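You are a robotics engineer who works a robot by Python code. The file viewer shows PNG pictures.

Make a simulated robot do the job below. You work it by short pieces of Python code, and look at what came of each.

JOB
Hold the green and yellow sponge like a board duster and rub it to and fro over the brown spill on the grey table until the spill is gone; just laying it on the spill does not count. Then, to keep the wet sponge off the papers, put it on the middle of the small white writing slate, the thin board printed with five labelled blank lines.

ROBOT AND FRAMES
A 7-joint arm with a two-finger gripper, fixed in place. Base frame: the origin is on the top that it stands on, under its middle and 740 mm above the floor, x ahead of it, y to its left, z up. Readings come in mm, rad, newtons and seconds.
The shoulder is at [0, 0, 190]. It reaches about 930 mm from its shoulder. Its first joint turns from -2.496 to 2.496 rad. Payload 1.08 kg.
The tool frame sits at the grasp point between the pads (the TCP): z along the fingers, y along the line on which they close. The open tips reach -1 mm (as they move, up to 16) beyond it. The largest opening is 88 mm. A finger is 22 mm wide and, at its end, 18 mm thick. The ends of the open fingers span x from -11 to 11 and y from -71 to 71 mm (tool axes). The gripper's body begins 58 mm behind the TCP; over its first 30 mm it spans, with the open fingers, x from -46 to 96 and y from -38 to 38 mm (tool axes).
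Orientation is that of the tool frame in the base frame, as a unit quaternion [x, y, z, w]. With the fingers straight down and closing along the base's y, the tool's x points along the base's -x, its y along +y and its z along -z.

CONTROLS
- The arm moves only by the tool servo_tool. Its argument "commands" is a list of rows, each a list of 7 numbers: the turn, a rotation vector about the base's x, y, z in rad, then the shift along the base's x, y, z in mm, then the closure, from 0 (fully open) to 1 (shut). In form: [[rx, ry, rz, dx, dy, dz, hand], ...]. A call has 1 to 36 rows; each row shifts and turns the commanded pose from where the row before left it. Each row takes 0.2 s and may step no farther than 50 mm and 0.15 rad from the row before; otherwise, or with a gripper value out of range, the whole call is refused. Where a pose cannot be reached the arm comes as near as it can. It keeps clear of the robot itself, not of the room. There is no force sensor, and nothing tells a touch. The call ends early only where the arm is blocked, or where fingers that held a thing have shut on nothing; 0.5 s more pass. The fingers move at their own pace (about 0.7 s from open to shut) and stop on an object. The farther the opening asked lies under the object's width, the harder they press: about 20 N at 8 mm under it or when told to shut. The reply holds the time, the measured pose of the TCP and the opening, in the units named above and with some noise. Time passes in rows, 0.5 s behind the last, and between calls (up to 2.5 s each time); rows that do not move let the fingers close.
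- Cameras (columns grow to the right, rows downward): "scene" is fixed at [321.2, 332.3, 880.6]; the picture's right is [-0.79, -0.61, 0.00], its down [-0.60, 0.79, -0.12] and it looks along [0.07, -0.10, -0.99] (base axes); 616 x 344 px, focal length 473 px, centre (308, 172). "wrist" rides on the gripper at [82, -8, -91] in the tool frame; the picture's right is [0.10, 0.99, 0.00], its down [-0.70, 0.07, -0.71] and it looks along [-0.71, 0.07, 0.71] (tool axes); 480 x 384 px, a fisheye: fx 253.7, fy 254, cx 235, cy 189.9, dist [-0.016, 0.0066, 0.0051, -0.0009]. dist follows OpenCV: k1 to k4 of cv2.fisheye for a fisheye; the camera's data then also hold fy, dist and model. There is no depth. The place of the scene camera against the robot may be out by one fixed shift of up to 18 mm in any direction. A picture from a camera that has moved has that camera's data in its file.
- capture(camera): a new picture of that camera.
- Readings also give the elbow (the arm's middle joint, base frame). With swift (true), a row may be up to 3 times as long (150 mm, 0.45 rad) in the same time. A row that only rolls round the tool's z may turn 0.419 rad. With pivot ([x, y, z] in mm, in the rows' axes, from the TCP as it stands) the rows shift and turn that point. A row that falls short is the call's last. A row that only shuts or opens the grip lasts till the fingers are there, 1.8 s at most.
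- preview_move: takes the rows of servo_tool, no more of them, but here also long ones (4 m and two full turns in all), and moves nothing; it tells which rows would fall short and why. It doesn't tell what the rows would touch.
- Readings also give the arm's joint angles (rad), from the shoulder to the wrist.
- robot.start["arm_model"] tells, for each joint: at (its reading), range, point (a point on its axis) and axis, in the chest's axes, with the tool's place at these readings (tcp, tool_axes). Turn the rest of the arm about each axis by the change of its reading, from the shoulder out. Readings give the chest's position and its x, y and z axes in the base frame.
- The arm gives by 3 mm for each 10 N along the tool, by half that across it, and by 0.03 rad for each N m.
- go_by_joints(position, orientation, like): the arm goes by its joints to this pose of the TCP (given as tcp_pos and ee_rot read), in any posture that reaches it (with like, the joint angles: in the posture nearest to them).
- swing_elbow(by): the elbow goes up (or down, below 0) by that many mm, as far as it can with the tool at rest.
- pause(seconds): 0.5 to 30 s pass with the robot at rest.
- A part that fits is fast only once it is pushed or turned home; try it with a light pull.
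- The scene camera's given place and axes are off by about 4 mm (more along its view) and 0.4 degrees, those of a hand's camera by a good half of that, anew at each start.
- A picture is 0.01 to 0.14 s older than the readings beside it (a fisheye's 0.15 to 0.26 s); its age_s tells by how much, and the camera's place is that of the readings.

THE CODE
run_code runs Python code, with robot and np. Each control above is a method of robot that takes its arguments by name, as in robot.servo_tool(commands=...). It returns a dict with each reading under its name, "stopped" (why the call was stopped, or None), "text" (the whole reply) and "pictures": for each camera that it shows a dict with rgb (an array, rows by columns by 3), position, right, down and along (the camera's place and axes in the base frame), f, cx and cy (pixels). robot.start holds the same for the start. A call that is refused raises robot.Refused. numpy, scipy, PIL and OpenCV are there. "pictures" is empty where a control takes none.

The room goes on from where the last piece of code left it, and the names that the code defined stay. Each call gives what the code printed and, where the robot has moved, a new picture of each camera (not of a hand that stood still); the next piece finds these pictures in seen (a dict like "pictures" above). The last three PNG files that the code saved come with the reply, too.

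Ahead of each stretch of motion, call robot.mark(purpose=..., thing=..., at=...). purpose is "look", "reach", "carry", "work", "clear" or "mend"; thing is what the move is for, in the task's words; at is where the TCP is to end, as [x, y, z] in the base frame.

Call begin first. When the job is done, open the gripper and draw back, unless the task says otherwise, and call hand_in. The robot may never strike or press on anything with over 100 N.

Request:
begin()

```text
The code runs in /workdir/runs/start0.
clock: 0.0
tcp_pos: [504.9, 154.7, 302.9]
ee_rot: [0.0, 1.0, 0.0, -0.001]
gripper_width: 87.7
joint angles: [-0.281, 0.307, -0.009, 0.134, 0.01, 0.56, 0.298]
elbow: [323.2, 97.6, 537.5]
chest position: [0.4, 0.3, 275.1]
chest axes: [[1.0, 0.0, 0.0], [0.0, 1.0, 0.0], [0.0, 0.0, 1.0]]
at 0 s; pictures: scene, wrist
```

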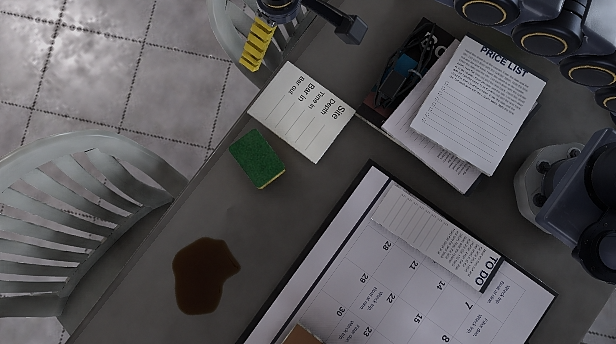

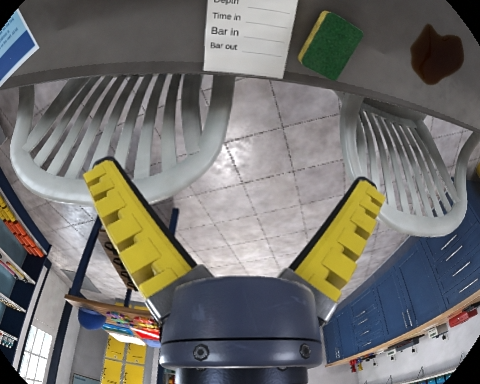

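```python
from PIL import Image
import cv2
s=robot.start
print(s.keys())
for k,v in s.items():
    if k!='pictures': print(k,v)
for c,p in s['pictures'].items():
    print(c,{k:v for k,v in p.items() if k!='rgb'})
def up(rgb,name,f=3,box=None):
    im=Image.fromarray(rgb)
    if box: im=im.crop(box)
    im.resize((int(im.width*f),int(im.height*f)),Image.BICUBIC).save(name)
up(s['pictures']['scene']['rgb'],'a.png',3)
up(s['pictures']['wrist']['rgb'],'b.png',3)
up(s['pictures']['scene']['rgb'],'c.png',8,(210,50,370,200))
```

```text
dict_keys(['stopped', 'text', 'clock', 'tcp_pos', 'ee_rot', 'gripper_width', 'joint angles', 'elbow', 'chest position', 'chest axes', 'pictures', 'arm_model'])
stopped None
text clock: 0.0
tcp_pos: [504.9, 154.7, 302.9]
ee_rot: [0.0, 1.0, 0.0, -0.001]
gripper_width: 87.7
joint angles: [-0.281, 0.307, -0.009, 0.134, 0.01, 0.56, 0.298]
elbow: [323.2, 97.6, 537.5]
chest position: [0.4, 0.3, 275.1]
chest axes: [[1.0, 0.0, 0.0], [0.0, 1.0, 0.0], [0.0, 0.0, 1.0]]
clock 0.0
tcp_pos [504.9, 154.7, 302.9]
ee_rot [0.0, 1.0, 0.0, -0.001]
gripper_width 87.7
joint angles [-0.281, 0.307, -0.009, 0.134, 0.01, 0.56, 0.298]
elbow [323.2, 97.6, 537.5]
chest position [0.4, 0.3, 275.1]
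chest axes [[1.0, 0.0, 0.0], [0.0, 1.0, 0.0], [0.0, 0.0, 1.0]]
arm_model {'at': [-0.28152, 0.3077, -0.00925, 0.13456, 0.01117, 0.56008, 0.29758], 'range': [[-2.46091, 2.46091], [-0.41888, 0.64577], [-0.62832, 0.62832], [-0.29671, 0.64577], [-2.86234, 2.86234], [-0.68068, 0.68068], [-3.00197, 3.00197]], 'point': [[0.0, 0.0, -85.0], [47.4, 13.7, 99.2], [133.1, 39.0, 166.9], [324.1, 98.4, 262.5], [377.4, 114.8, 268.6], [505.1, 153.9, 202.5], [505.1, 153.9, 142.5]], 'axis': [[0.0, 0.0, -1.0], [-0.8334, 2.8819, 0.0], [1.1594, 0.3353, -1.5948], [-1.1674, 3.8256, -0.0444], [0.9504, 0.2913, 0.1091], [-0.8791, 2.8683, 0.0], [-0.0003, -0.0001, -1.0]], 'slides': [False, False, False, False, False, False, False], 'tcp': [505.1, 153.9, 27.6], 'tool_axes': [[-1.0, 0.0002, 0.0003], [0.0002, 1.0, -0.0001], [-0.0003, -0.0001, -1.0]]}
scene {'position': array([321.2, 332.3, 880.6]), 'right': array([-0.7945, -0.6073,  0.    ]), 'down': array([-0.6028,  0.7885, -0.1222]), 'along': array([ 0.0742, -0.097 , -0.9925]), 'f': 472.6, 'cx': 308.0, 'cy': 172.0, 'age_s': 0.028}
wrist {'position': array([421.5, 145.8, 394.9]), 'right': array([-1.027e-01,  9.947e-01,  4.000e-04]), 'down': array([0.7016, 0.0721, 0.7089]), 'along': array([ 0.7052,  0.0731, -0.7053]), 'f': 253.7, 'cx': 235.0, 'cy': 189.9, 'fy': 254.0, 'dist': array([-0.016 ,  0.0066,  0.0051, -0.0009]), 'model': 'fisheye', 'age_s': 0.208}
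at 0 s; pictures: a.png, b.png, c.png
```

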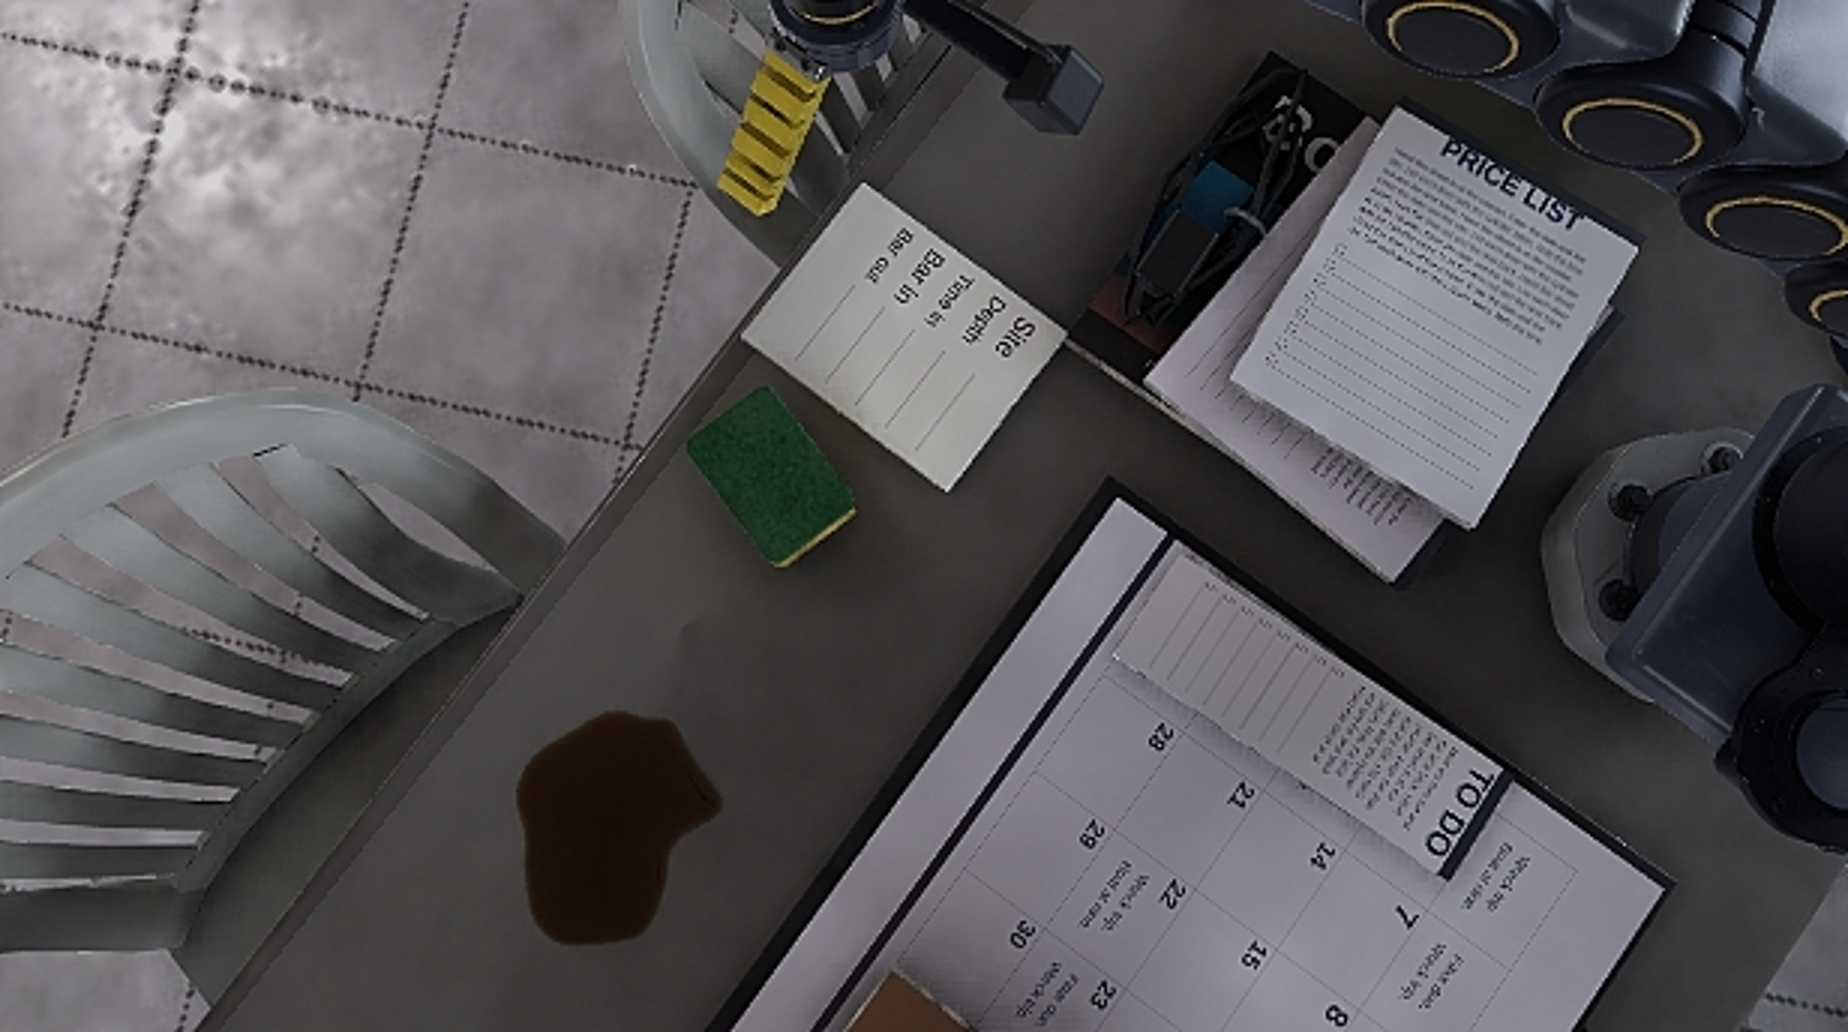

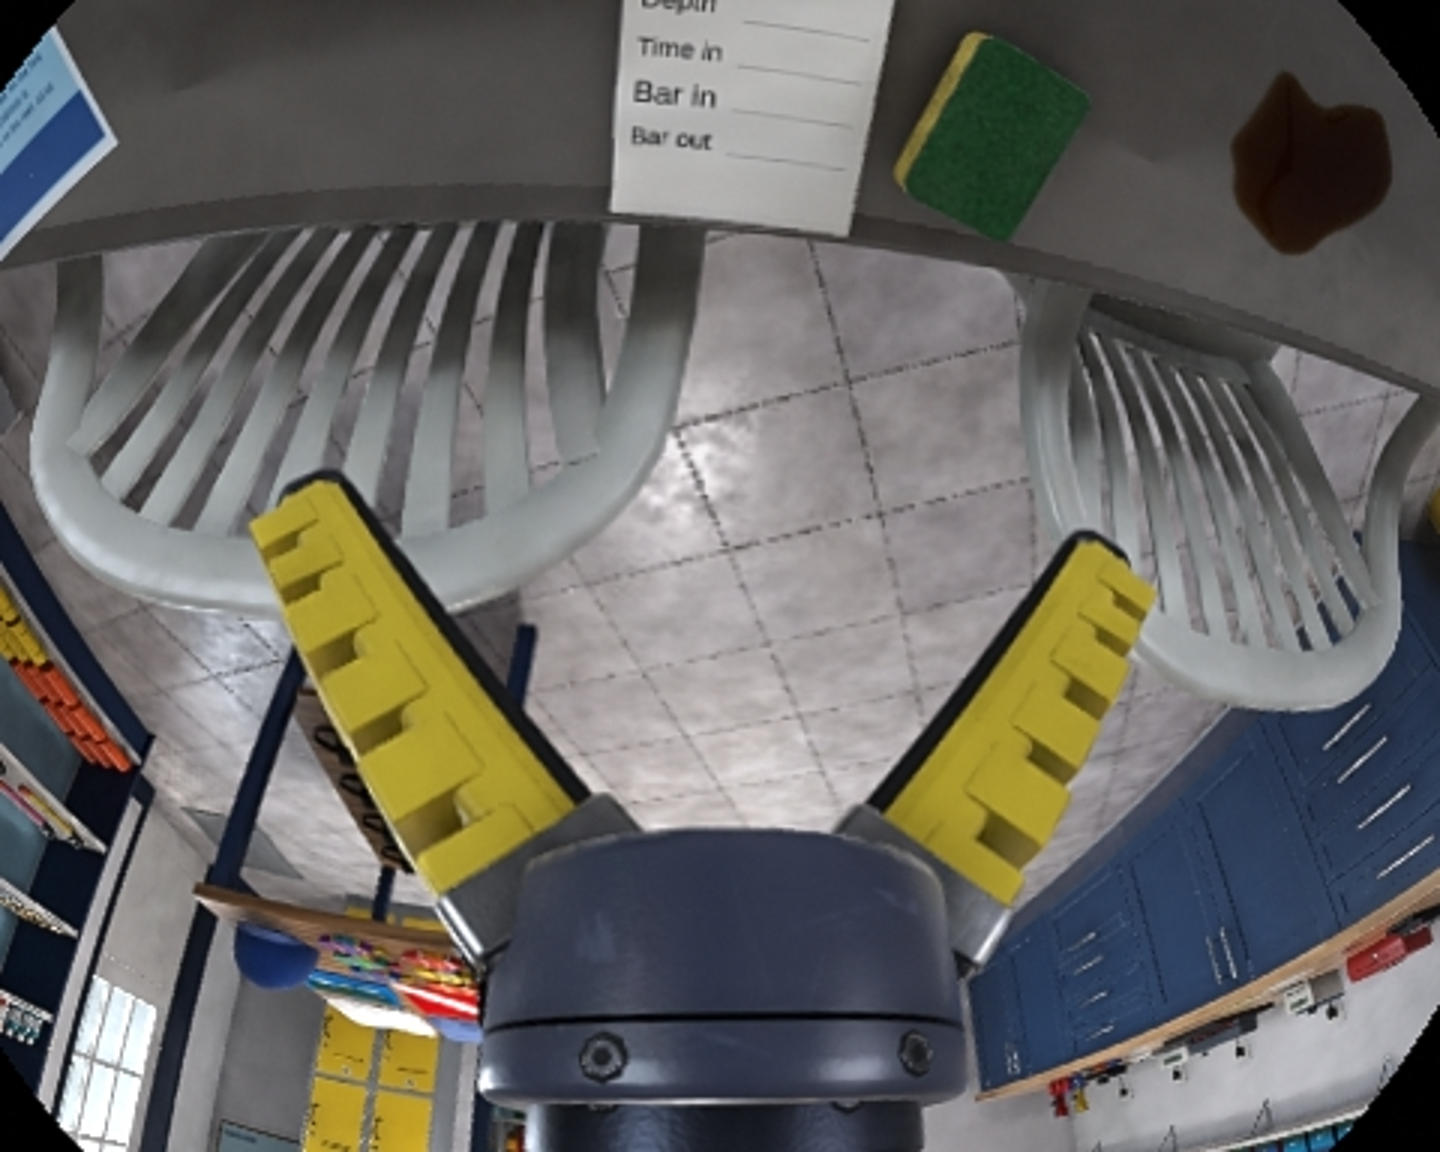

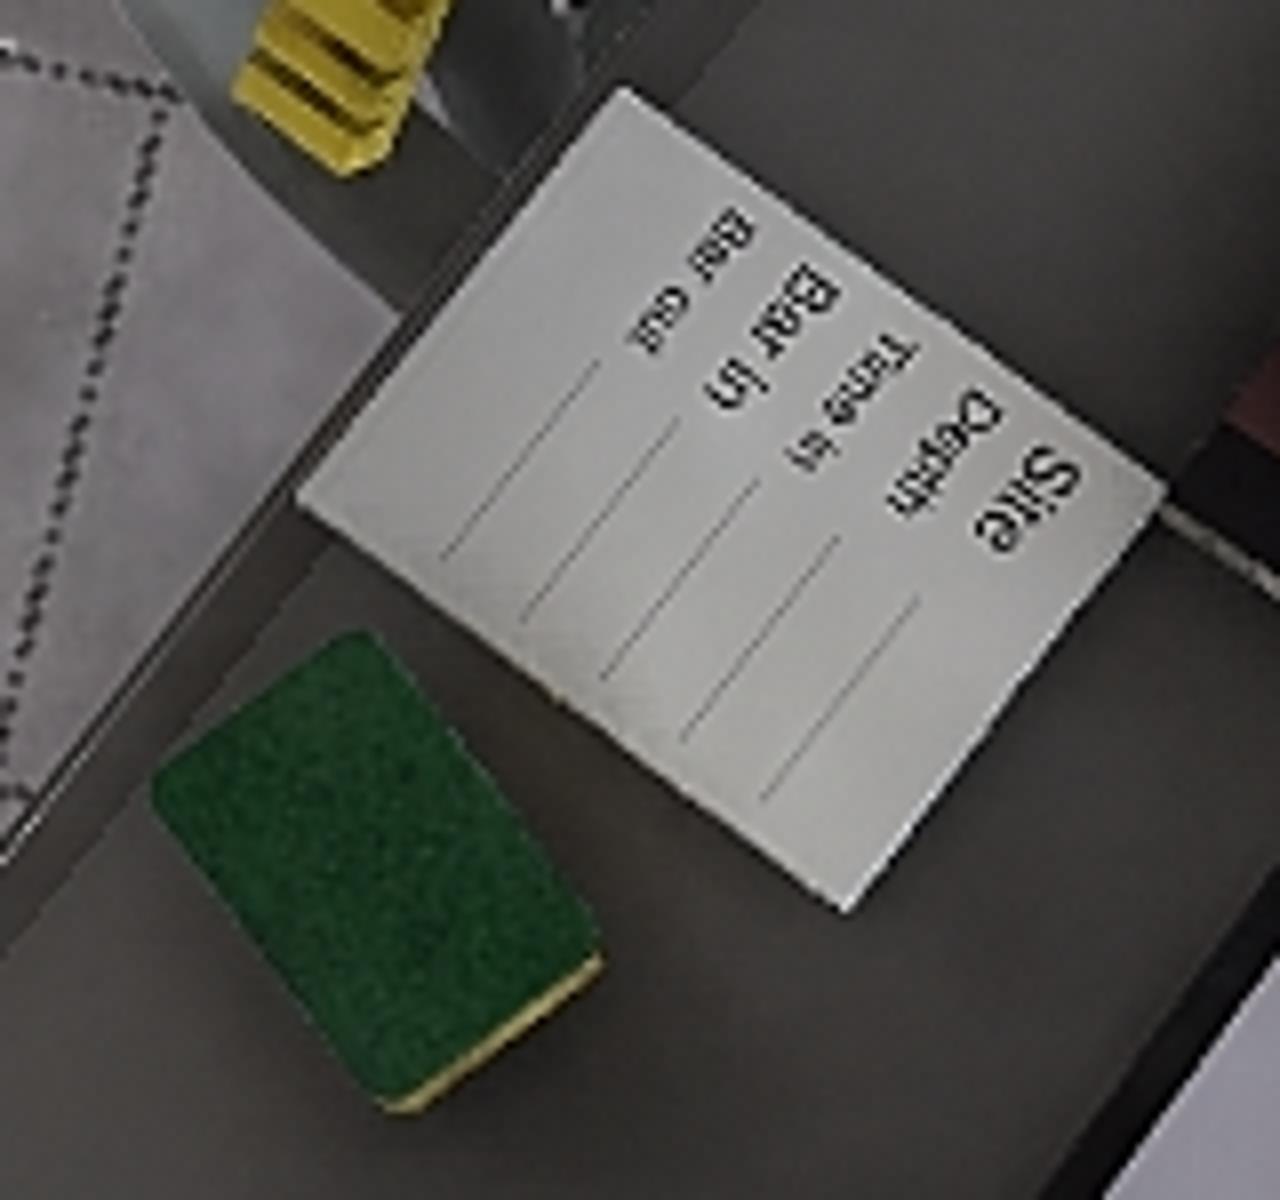

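```python
from scipy.spatial.transform import Rotation as R
np.set_printoptions(precision=1,suppress=True)
def ray(p,u,v):
    if p.get('model')=='fisheye':
        K=np.array([[p['f'],0,p['cx']],[0,p['fy'],p['cy']],[0,0,1]])
        x=(u-p['cx'])/p['f']; y=(v-p['cy'])/p['fy']
        td=np.hypot(x,y); k=p['dist']; t=td
        for _ in range(20):
            t-= (t*(1+k[0]*t**2+k[1]*t**4+k[2]*t**6+k[3]*t**8)-td)/(1+3*k[0]*t**2+5*k[1]*t**4+7*k[2]*t**6+9*k[3]*t**8)
        d=np.array([x/max(td,1e-9)*np.sin(t),y/max(td,1e-9)*np.sin(t),np.cos(t)])
    else:
        d=np.array([(u-p['cx'])/p['f'],(v-p['cy'])/p['f'],1.])
    w=d[0]*np.array(p['right'])+d[1]*np.array(p['down'])+d[2]*np.array(p['along'])
    return np.array(p['position'],float),w/np.linalg.norm(w)
def onz(p,u,v,z=0):
    o,d=ray(p,u,v); return o+d*(z-o[2])/d[2]
def proj(p,X):
    X=np.array(X,float)-p['position']
    x,y,z=X@p['right'],X@p['down'],X@p['along']
    if p.get('model')=='fisheye':
        r=np.hypot(x,y); t=np.arctan2(r,z); k=p['dist']
        td=t*(1+k[0]*t**2+k[1]*t**4+k[2]*t**6+k[3]*t**8)
        return np.array([p['cx']+p['f']*td*x/r,p['cy']+p['fy']*td*y/r]).T
    return np.array([p['cx']+p['f']*x/z,p['cy']+p['f']*y/z]).T
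def tri(rs):
    A=np.zeros((3,3));b=np.zeros(3)
    for o,d in rs:
        M=np.eye(3)-np.outer(d,d);A+=M;b+=M@o
    X=np.linalg.solve(A,b)
    return X,[round(float(np.linalg.norm(np.cross(X-o,d))),1) for o,d in rs]
S0=s['pictures']['scene'];W0=s['pictures']['wrist']
up(W0['rgb'],'b.png',8,(280,0,480,100))
c=lambda x,y:(210+x/8,50+y/8)
sl=[c(622,86),c(296,495),c(846,912),c(1166,490)]
for q in sl: print('slate',onz(S0,*q,3), onz(S0,q[0]-.5,q[1]-.5,3))
sp=[c(362,620),c(142,782),c(385,1112),c(606,945)]
for q in sp: print('sponge',onz(S0,*q,28))
for q in [(611/3,212/3),(848/3,236/3)]: print('w slate',onz(W0,*q,3))
print(tri([ray(S0,*sl[0]),ray(W0,611/3,212/3)]))
print(tri([ray(S0,*sl[1]),ray(W0,848/3,236/3)]))
for q in [(722,800),(615,711),(518,795),(560,943),(640,935)]:
    print('spill',onz(S0,q[0]/3,q[1]/3,0))
print(tri([ray(S0,722/3,800/3),ray(W0,1286/3,71/3)]), onz(W0,1286/3,71/3))
for q in [(1113,477),(706,1032),(1676,885),(520,600),(200,1025),(741,320)]:
    print('edges',onz(S0,q[0]/3,q[1]/3,0))
```

```text
slate [549.   98.6   3. ] [550.4  98.4   3. ]
slate [548.9 225.5   3. ] [550.2 225.3   3. ]
slate [384.4 225.7   3. ] [385.8 225.5   3. ]
slate [385.4  99.    3. ] [386.7  98.8   3. ]
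sponge [512.1 242.4  28. ]
sponge [528.7 302.6  28. ]
sponge [437.8 328.4  28. ]
sponge [421.4 267.9  28. ]
w slate [553.4 109.9   3. ]
w slate [553.1 236.7   3. ]
(array([532.3, 115.6,  66.4]), [0.2, 0.2])
(array([541.2, 229.3,  35.8]), [0.8, 0.8])
spill [378.9 460.    0. ]
spill [464.7 457.8   0. ]
spill [479.8 533.3   0. ]
spill [403.9 585.9   0. ]
spill [368.5 552.9   0. ]
(array([380.4, 457.8,  19.9]), [2.9, 2.9]) [381.2 475.4   0. ]
edges [307.7 154.6   0. ]
edges [301.6 572.9   0. ]
edges [-112.2  148.4    0. ]
edges [554.5 440.4  -0. ]
edges [545.1 753.9   0. ]
edges [556.  217.1   0. ]
at 0 s; pictures: b.png
```

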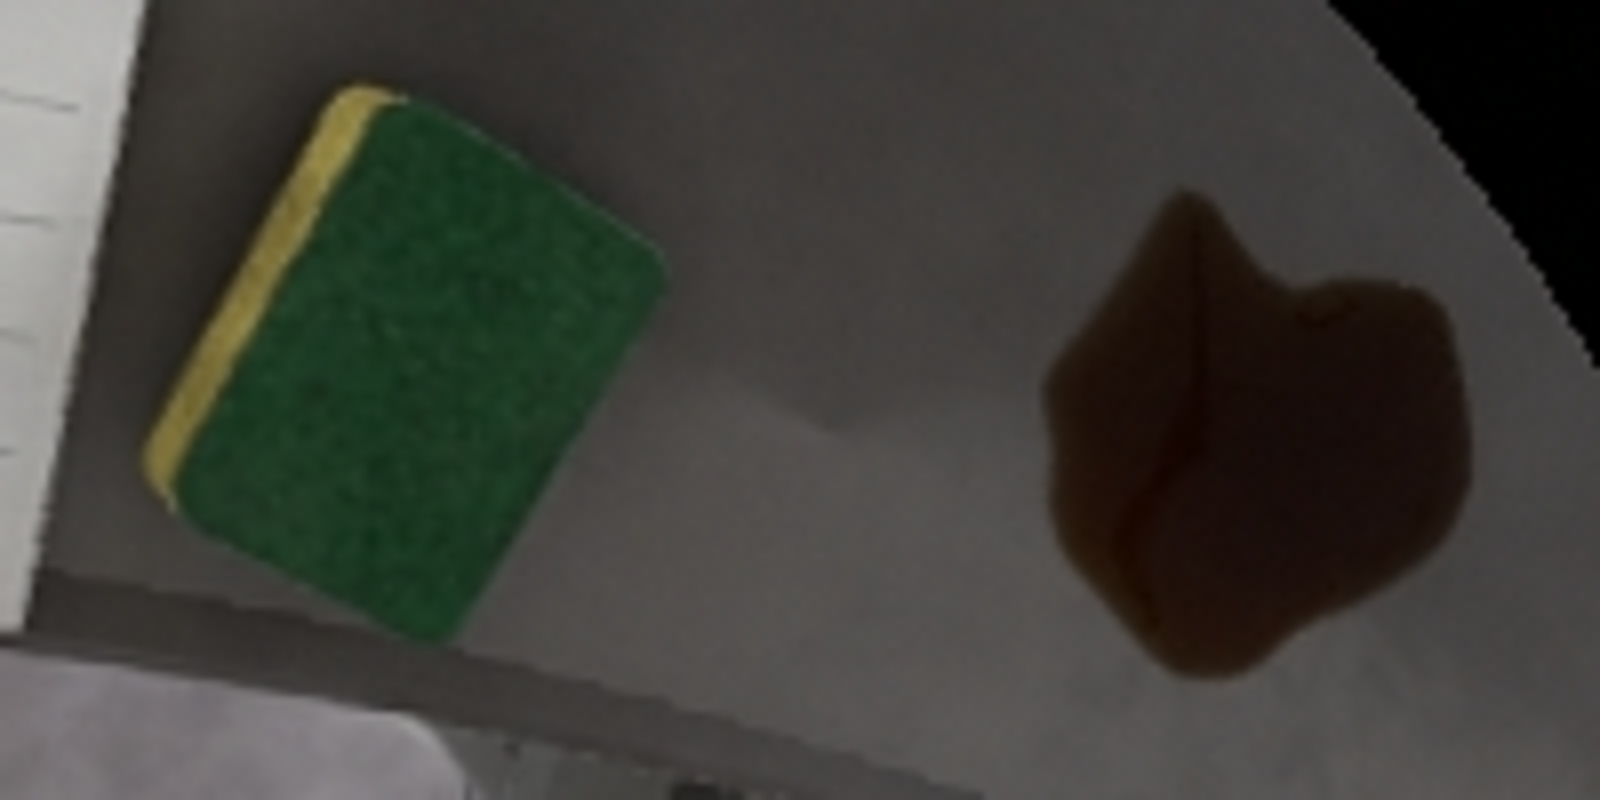

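```python
def ortho(p,z,x0,x1,y0,y1,k=2,grid=50):
    # picture: x up, y to the left
    xs=np.arange(x1,x0,-1/k); ys=np.arange(y1,y0,-1/k)
    X,Y=np.meshgrid(xs,ys,indexing='ij')
    P=np.stack([X.ravel(),Y.ravel(),np.full(X.size,z)],1)
    uv=proj(p,P).astype(np.float32)-0.5
    im=cv2.remap(p['rgb'],uv[:,0].reshape(X.shape),uv[:,1].reshape(X.shape),cv2.INTER_CUBIC)
    raw=im.copy()
    im=np.clip(255*(im/255.)**0.7,0,255).astype(np.uint8)
    if grid:
        for x in range(int(np.ceil(x0/grid)*grid),int(x1),grid):
            r=int((x1-x)*k); cv2.line(im,(0,r),(im.shape[1],r),(0,200,255),1); cv2.putText(im,str(x),(2,r-2),0,.45,(255,255,0),1)
        for y in range(int(np.ceil(y0/grid)*grid),int(y1),grid):
            r=int((y1-y)*k); cv2.line(im,(r,0),(r,im.shape[0]),(0,200,255),1); cv2.putText(im,str(y),(r+2,12),0,.45,(255,255,0),1)
    return im,raw,X,Y
a=ortho(S0,0,280,600,60,720)[0];b=ortho(W0,0,280,600,60,720)[0]
Image.fromarray(np.vstack([a,b])).save('a.png')
def green(p,z,box):
    im,raw,X,Y=ortho(p,z,*box,k=4)
    r=raw.astype(float); m=((r[...,1]>1.35*r[...,0])&(r[...,1]>1.2*r[...,2])&(r[...,1]>25)).astype(np.uint8)
    n,l,st,_=cv2.connectedComponentsWithStats(m); i=1+np.argmax(st[1:,4]); m=l==i
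    P=np.stack([X[m],Y[m]],1).astype(np.float32)
    return cv2.minAreaRect(P)
for z in (20,25,30,35,40):
    print(z,green(S0,z,(380,560,200,380)),green(W0,z,(380,560,200,380)))
def brown(p,z=0,box=(320,530,400,680)):
    im,raw,X,Y=ortho(p,z,*box,k=2)
    r=cv2.GaussianBlur(raw,(0,0),1).astype(float); m=((r[...,0]>1.5*r[...,2])&(r[...,0]>1.2*r[...,1])&(r[...,0]>15)).astype(np.uint8)
    n,l,st,_=cv2.connectedComponentsWithStats(m); i=1+np.argmax(st[1:,4]); m=l==i
    return np.stack([X[m],Y[m]],1)
for p in (S0,W0):
    P=brown(p); print(P.mean(0),P.min(0),P.max(0),len(P)/4)
```

```text
20 ((476.5047607421875, 284.5869140625), (65.9521255493164, 95.38482666015625), 74.46009063720703) ((480.4305114746094, 299.92791748046875), (67.17916870117188, 97.41494750976562), 74.41166687011719)
25 ((475.6153564453125, 284.895751953125), (65.5542221069336, 94.8825454711914), 74.44542694091797) ((479.600341796875, 297.8835754394531), (66.27583312988281, 96.1799545288086), 74.51582336425781)
30 ((474.7143859863281, 285.1707458496094), (65.1563949584961, 94.41190338134766), 74.5051498413086) ((478.82244873046875, 295.812255859375), (65.4077377319336, 94.96343231201172), 74.36568450927734)
35 ((473.81756591796875, 285.5424499511719), (64.75479125976562, 93.78189849853516), 74.53878784179688) ((478.079833984375, 293.7625427246094), (64.46202087402344, 93.50138092041016), 74.47589111328125)
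40 ((472.9800720214844, 285.8475036621094), (64.42350769042969, 93.14241790771484), 74.63838195800781) ((477.2508544921875, 291.753173828125), (63.65469741821289, 92.24894714355469), 74.4644775390625)
[425.2 513.5] [368. 443.] [486.  586.5] 11920.5
[430.6 524.7] [374.  454.5] [491. 597.] 11747.5
at 0 s; pictures: a.png
```

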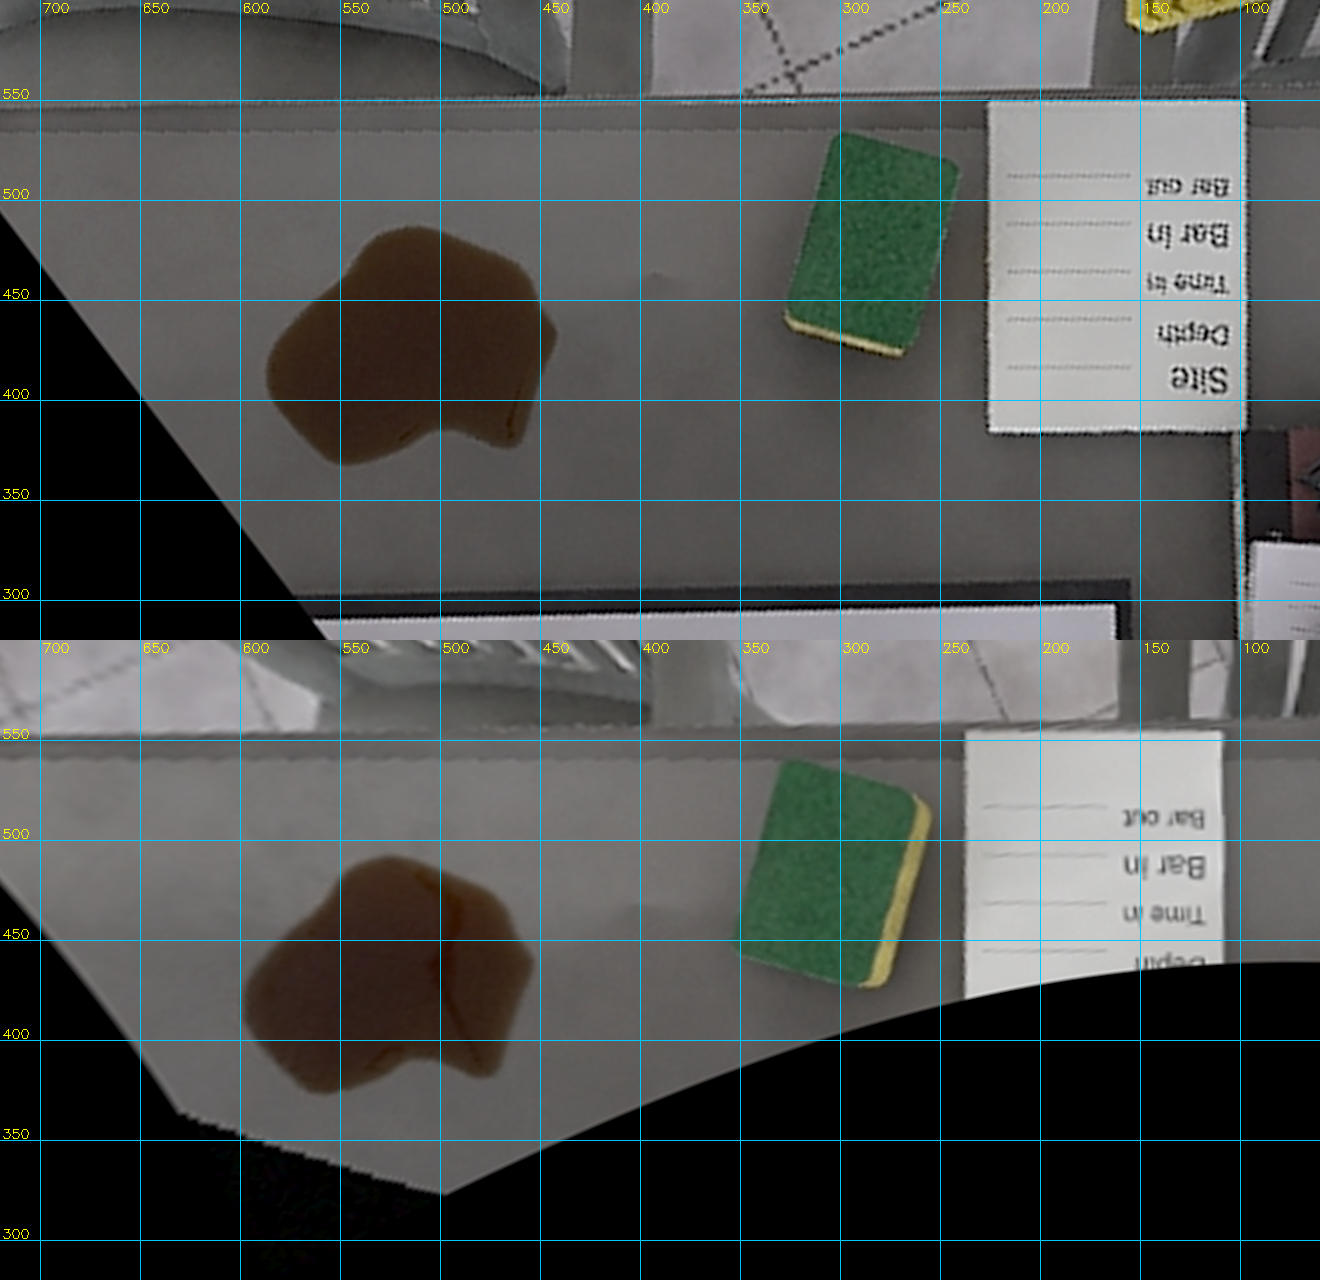

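```python
def toolR(r): return R.from_quat(r['ee_rot'])
Rt=toolR(s);T=np.array(s['tcp_pos'])
def intool(p,r,u,v,x=11):
    o,d=ray(p,u,v);Rt=toolR(r);o=Rt.inv().apply(o-np.array(r['tcp_pos']));d=Rt.inv().apply(d)
    return o+d*(x-o[0])/d[0]
for q in [(337,473),(283,490),(250,522),(460,640),(590,795),(420,860),(1075,535),(1125,552),(1158,590),(970,675),(868,805),(1020,880)]:
    print(q,intool(W0,s,q[0]/3,q[1]/3))
up(W0['rgb'],'b.png',5,(60,140,400,340))
print(robot.preview_move(commands=[[0,0,np.radians(-15.5),479.3-504.9,296.5-154.7,-170,0],[0,0,0,0,0,-112,0],[0,0,0,0,0,40,0],[0,0,np.radians(15.5),-50,160,0,0],[0,0,0,0,0,-40,0],[0,0,0,50,160,0,0]])['text'])
```

```text
(337, 473) [ 11.  -59.7  -4. ]
(283, 490) [ 11.  -67.7  -8.8]
(250, 522) [ 11.  -70.3 -16.4]
(460, 640) [ 11.  -31.6 -34.7]
(590, 795) [ 11.  -13.6 -54.3]
(420, 860) [ 11.  -30.5 -63.9]
(1075, 535) [11.  61.4 -4.9]
(1125, 552) [11.  70.9 -7.9]
(1158, 590) [ 11.   74.2 -16.6]
(970, 675) [ 11.   33.3 -35.3]
(868, 805) [ 11.   16.7 -54.1]
(1020, 880) [ 11.   33.5 -64.1]
would fall short: row 4, 5, 6 (row 4: the arm can't take that pose from this posture; short by 42.0 mm and 0.07 rad; no clear posture reaches the last pose from here)
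at 0 s; pictures: scene, wrist, b.png
```

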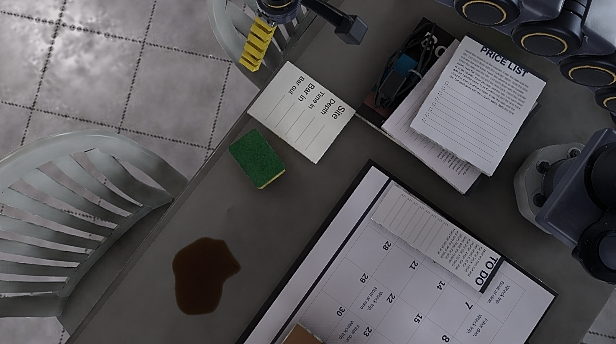

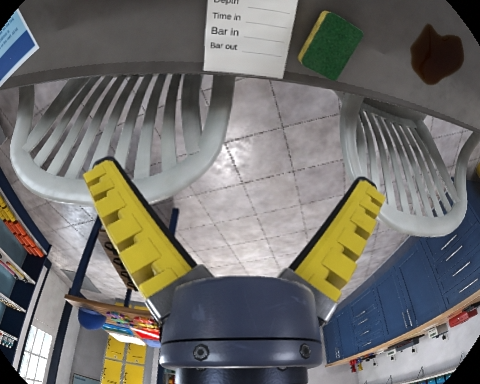

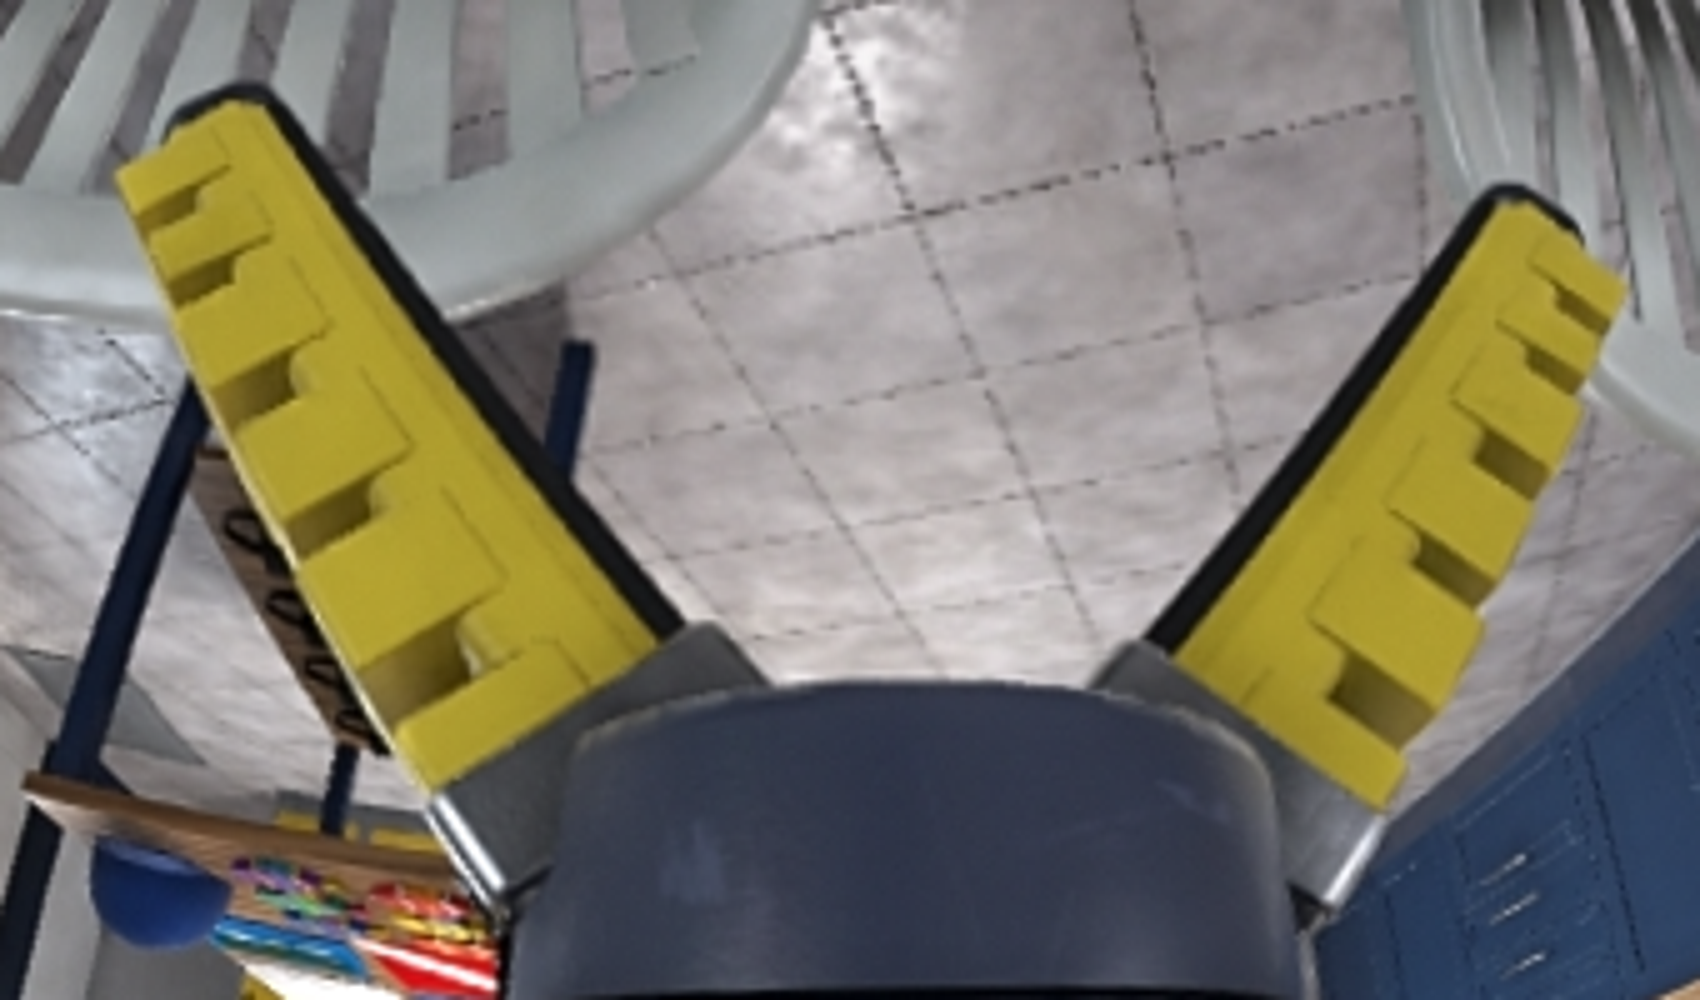

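```python
Rdown=R.from_quat([0,1,0,0])
def ori(yaw,tilt):
    # tilt>0: fingers point outward along the yaw direction
    return R.from_euler('z',yaw,degrees=True)*R.from_euler('y',-tilt,degrees=True)*Rdown
print(ori(0,30).apply([0,0,1]))
cur=s
def prev(poses,hand=0):
    p=np.array(cur['tcp_pos']);r=toolR(cur);rows=[]
    for P,Q in poses:
        rows.append([*(Q*r.inv()).as_rotvec(),*(np.array(P)-p),hand]);p=np.array(P,float);r=Q
    return robot.preview_move(commands=[[float(x) for x in w] for w in rows])
import time
t=time.time()
for tilt in (0,10,20,30,40):
    for rad in (560,600,640,680,720):
        a=np.radians(50)
        o=prev([([rad*np.cos(a),rad*np.sin(a),28],ori(50,tilt))])
        print(tilt,rad,o['text'][:230])
print(time.time()-t,o.keys())
```

```text
[ 0.5  0.  -0.9]
0 560 every row is in reach
0 600 every row is in reach
0 640 would fall short: row 1 (row 1: the arm can't take that pose from this posture; short by 78.0 mm and 0.157 rad; no clear posture reaches the last pose from here; it does with the tool turned by [0.192, -0.175, 0.0] rad about the b
0 680 would fall short: row 1 (row 1: the arm can't take that pose from this posture; short by 156.0 mm and 0.297 rad; no clear posture reaches the last pose from here; it does with the tool turned by [0.401, -0.332, 0.0] rad about the 
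0 720 would fall short: row 1 (row 1: the arm can't take that pose from this posture; short by 226.0 mm and 0.401 rad; no clear posture reaches the last pose from here)
10 560 every row is in reach
10 600 every row is in reach
10 640 would fall short: row 1 (row 1: joint 2 at its end (1 is at the shoulder); short by 5.0 mm and 0.017 rad; no clear posture reaches the last pose from here; it does with the tool turned by [0.262, 0.017, 0.035] rad about the base a
10 680 would fall short: row 1 (row 1: the arm can't take that pose from this posture; short by 91.0 mm and 0.175 rad; no clear posture reaches the last pose from here; it does with the tool turned by [0.192, -0.175, 0.0] rad about the b
10 720 would fall short: row 1 (row 1: the arm can't take that pose from this posture; short by 167.0 mm and 0.297 rad; no clear posture reaches the last pose from here; it does with the tool turned by [0.401, -0.332, 0.0] rad about the 
20 560 every row is in reach
20 600 every row is in reach
20 640 every row is in reach
20 680 would fall short: row 1 (row 1: joint 2 at its end (1 is at the shoulder); short by 18.0 mm and 0.035 rad; no clear posture reaches the last pose from here; it does with the tool turned by [0.262, 0.017, 0.07] rad about the base a
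20 720 would fall short: row 1 (row 1: the arm can't take that pose from this posture; short by 102.0 mm and 0.209 rad; no clear posture reaches the last pose from here; it does with the tool turned by [0.401, -0.332, 0.0] rad about the 
30 560 every row is in reach
30 600 every row is in reach
30 640 every row is in reach
30 680 every row is in reach
30 720 would fall short: row 1 (row 1: the arm can't take that pose from this posture; short by 37.0 mm and 0.07 rad; no clear posture reaches the last pose from here; it does with the tool turned by [0.244, 0.0, 0.087] rad about the bas
40 560 every row is in reach
40 600 every row is in reach
40 640 every row is in reach
40 680 every row is in reach
40 720 every row is in reach
5.600204944610596 dict_keys(['stopped', 'text', 'every row is in reach', 'pictures'])
at 0 s; pictures: scene, wrist
```

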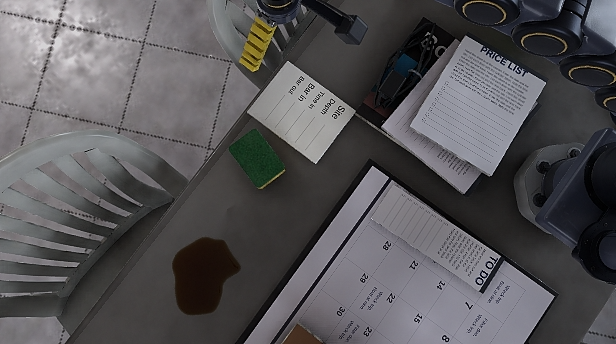

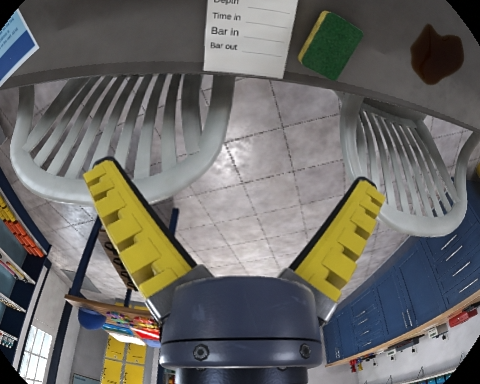

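```python
OFF=np.array([4.5,11.2,0])
def fixS(p):
    q=dict(p);q['position']=np.array(p['position'])+OFF;return q
Sf=fixS(S0)
P=brown(Sf);SP0=P.copy()
rr=np.hypot(*P.T);az=np.degrees(np.arctan2(P[:,1],P[:,0]))
print(rr.min(),rr.max(),az.min(),az.max())
for yaw in (40,45,50):
    u=np.array([np.cos(np.radians(yaw)),np.sin(np.radians(yaw))]);v=np.array([-u[1],u[0]])
    print(yaw,(P@u).min(),(P@u).max(),(P@v).min(),(P@v).max())
def ok(poses): return prev(poses)['text'].startswith('every')
for tilt in (25,30,35,40):
  for z in (25,60):
    lo,hi=600,780
    for _ in range(7):
        m=(lo+hi)/2;a=np.radians(50)
        if ok([([600*np.cos(a),600*np.sin(a),z],ori(50,tilt)),([m*np.cos(a),m*np.sin(a),z],ori(50,tilt))]): lo=m
        else: hi=m
    print(tilt,z,lo)
for tilt in (30,35,40):
    print(tilt,prev([([430,310,110],ori(-15.5,tilt)),([479,296.5,28],ori(-15.5,tilt)),([479,296.5,70],ori(-15.5,tilt)),([440,460,60],ori(50,tilt)),([471,173,70],ori(0,tilt)),([471,173,30],ori(0,tilt))])['text'])
Image.fromarray(ortho(Sf,0,100,640,0,720)[0]).save('a.png')
up(np.clip(255*(S0['rgb']/255.)**0.7,0,255).astype(np.uint8),'b.png',12,(260,300,350,344))
```

```text
608.4015943437361 734.2601718737031 45.06056634056225 56.52031994771104
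40 597.6184463464502 721.0847577487492 58.71000787762736 196.013495951522
45 605.2834046956847 727.9664312315507 0.7071067811866094 136.47160876900372
50 608.3417908550725 732.8160301777607 -57.59606618714074 77.39204549406192
25 25 688.59375
25 60 694.21875
30 25 702.65625
30 60 708.28125
35 25 716.71875
35 60 722.34375
40 25 727.96875
40 60 735.0
30 every row is in reach
35 every row is in reach
40 every row is in reach
at 0 s; pictures: scene, wrist, a.png, b.png
```

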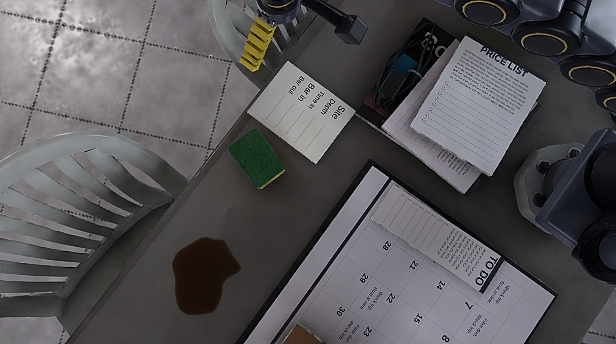

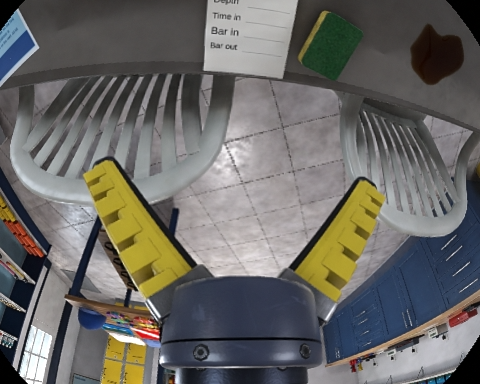

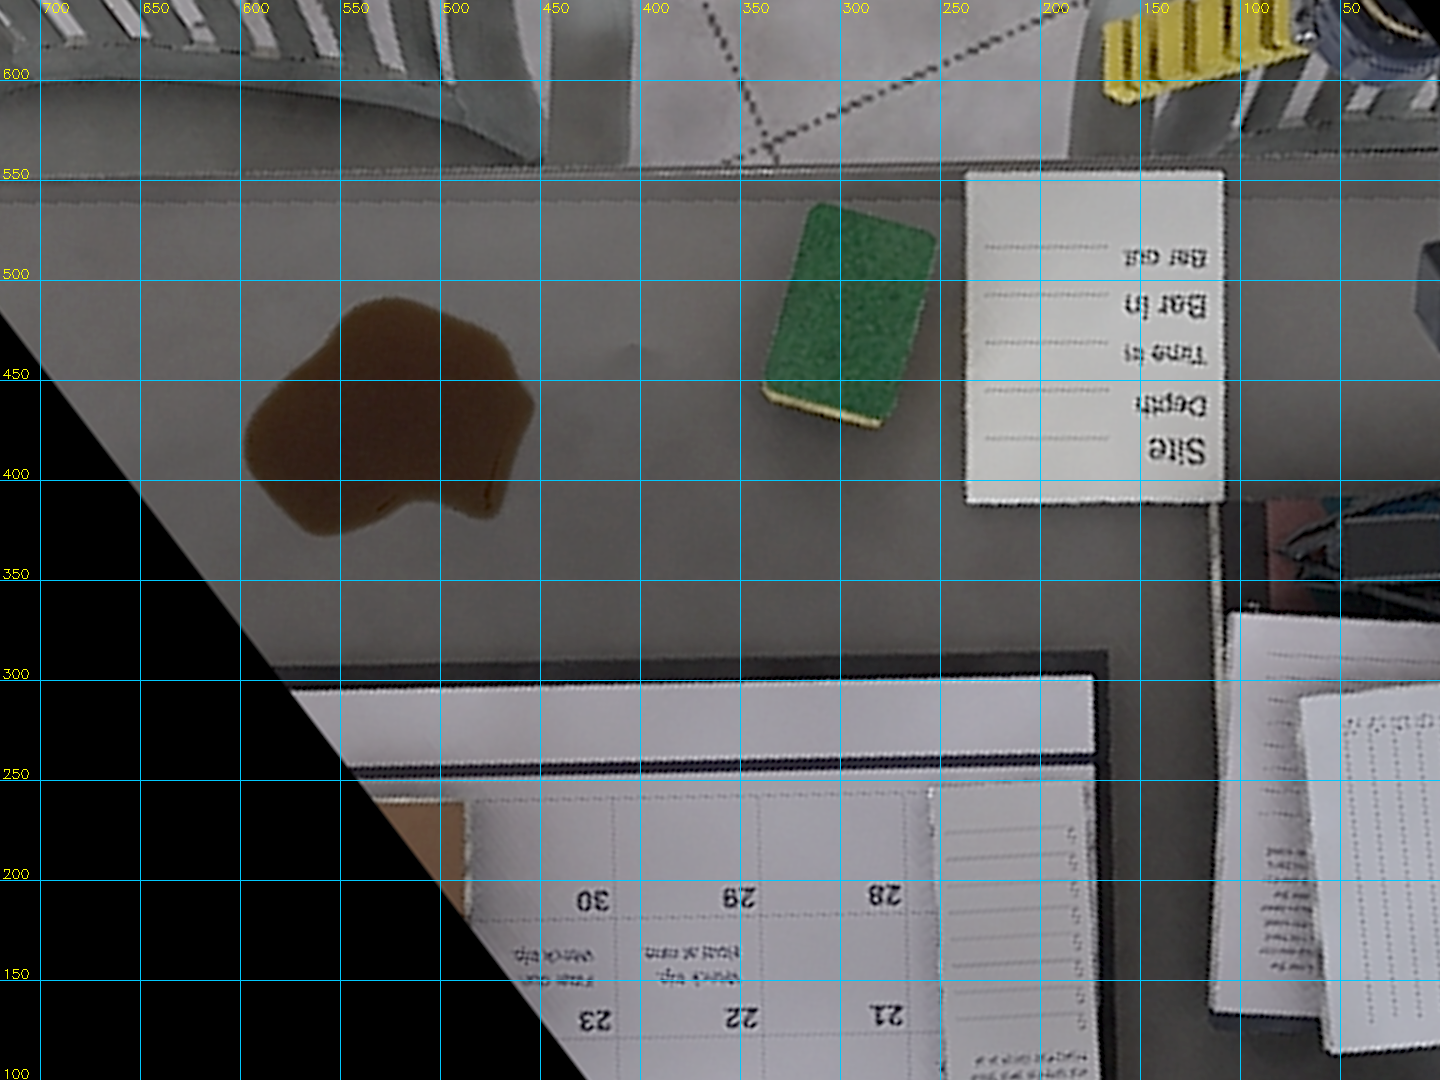

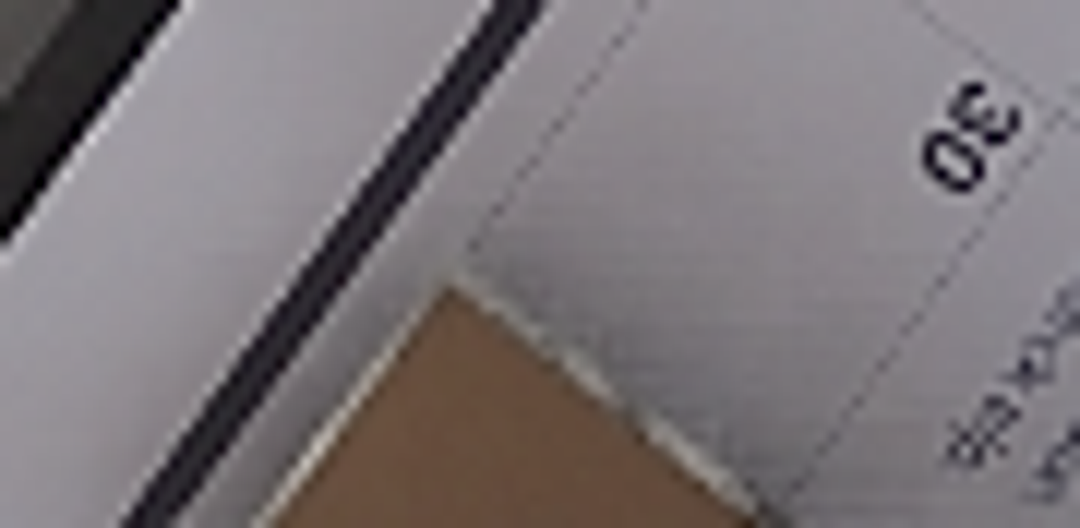

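```python
from scipy.spatial.transform import Slerp
from scipy.interpolate import PchipInterpolator
TILT=32
CP=np.array([505.0,154.3,302.8]);CR=Rdown;CH=0.0
def rows_for(poses):
    p,r=CP.copy(),CR;rows=[]
    for P,Q,h in poses:
        rows.append([float(x) for x in [*(Q*r.inv()).as_rotvec(),*(np.array(P)-p),h]]);p=np.array(P,float);r=Q
    return rows
def run(poses,check=True):
    global CP,CR,CH,cur
    rows=rows_for(poses)
    if check:
        t=robot.preview_move(commands=rows)['text']
        if not t.startswith('every'): print('PREVIEW',t); return None
    cur=robot.servo_tool(commands=rows)
    CP,CR,CH=np.array(poses[-1][0],float),poses[-1][1],poses[-1][2]
    print(cur['text']);print('stopped',cur['stopped'],'cmd',CP,'err',np.array(cur['tcp_pos'])-CP,'rot err deg',np.degrees((toolR(cur)*CR.inv()).as_rotvec()))
    return cur
def ease(n): 
    t=np.arange(1,n+1)/n; return t*t*(3-2*t)
def line(P,Q,h,n):
    sl=Slerp([0,1],R.concatenate([CR,Q]))
    return [(CP+(np.array(P)-CP)*e,sl(min(e,1)),CH+(h-CH)*e) for e in ease(n)]
SC=np.array([479.2,296.3]);SY=-15.5
Qg=ori(SY,TILT)
G=np.array([*SC,30.])
H=G-70*Qg.apply([0,0,1])
print(H)
robot.mark(purpose='reach',thing='green and yellow sponge',at=[float(x) for x in G])
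run(line(H,Qg,0.14,12))
R1=cur
```

```text
[443.5 306.2  89.4]
clock: 2.9
tcp_pos: [443.4, 307.7, 90.6]
ee_rot: [0.13, 0.952, -0.037, 0.273]
gripper_width: 76.5
joint angles: [-0.164, 0.356, -0.539, 0.255, -0.171, 0.25, 1.593]
elbow: [231.4, 245.8, 393.2]
joints allow a turn about the tool's z of: [1.396, -4.712]
chest position: [0.4, 0.3, 275.1]
chest axes: [[1.0, 0.0, 0.0], [0.0, 1.0, 0.0], [0.0, 0.0, 1.0]]
stopped None cmd [443.5 306.2  89.4] err [-0.1  1.5  1.2] rot err deg [ 0. -0. -0.]
at 3 s; pictures: scene, wrist
```

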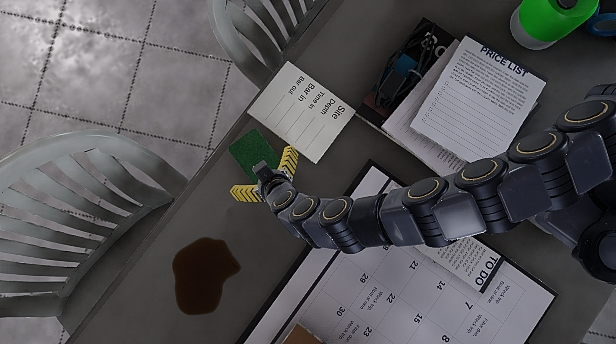

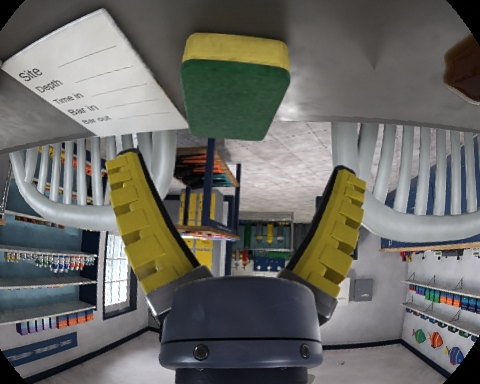

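```python
W1=seen['wrist'];S1=seen['scene']
def gam(a,g=0.7): return np.clip(255*(a/255.)**g,0,255).astype(np.uint8)
def boxpts(c,yaw,L,Wd,z0,z1):
    u=np.array([np.cos(np.radians(yaw)),np.sin(np.radians(yaw))]);v=np.array([-u[1],u[0]])
    return [[np.array([*(np.array(c)+a*L/2*u+b*Wd/2*v),z]) for a,b in ((-1,-1),(-1,1),(1,1),(1,-1))] for z in (z0,z1)]
def overlay(p,loops,name,f,box,g=0.7):
    im=Image.fromarray(gam(p['rgb'],g)).crop(box);im=np.array(im.resize((im.width*f,im.height*f),Image.BICUBIC))
    for L in loops:
        L=list(L)+[L[0]]
        pts=np.concatenate([np.linspace(a,b,12) for a,b in zip(L[:-1],L[1:])])
        uv=(proj(p,pts)-np.array(box[:2]))*f
        cv2.polylines(im,[uv.astype(np.int32)],False,(255,0,0),1)
    Image.fromarray(im).save(name)
overlay(W1,boxpts(SC,SY,94,64,0,30),'a.png',8,(160,20,320,160))
up(gam(W1['rgb']),'b.png',5,(80,130,400,330))
for z in (24,28,30,32,36): print(z,green(W1,z,(380,560,200,380)))
```

```text
24 ((485.2605285644531, 292.13897705078125), (67.43194580078125, 105.60294342041016), 74.87599182128906)
28 ((478.7475891113281, 293.7409973144531), (64.71483612060547, 101.11112213134766), 74.93151092529297)
30 ((475.574951171875, 294.3999938964844), (63.30165481567383, 99.08562469482422), 74.74488067626953)
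32 ((472.4222717285156, 295.2469177246094), (62.01295471191406, 97.04438018798828), 74.93151092529297)
36 ((466.0781555175781, 296.65350341796875), (59.224464416503906, 92.97064971923828), 74.79196166992188)
at 3 s; pictures: a.png, b.png
```

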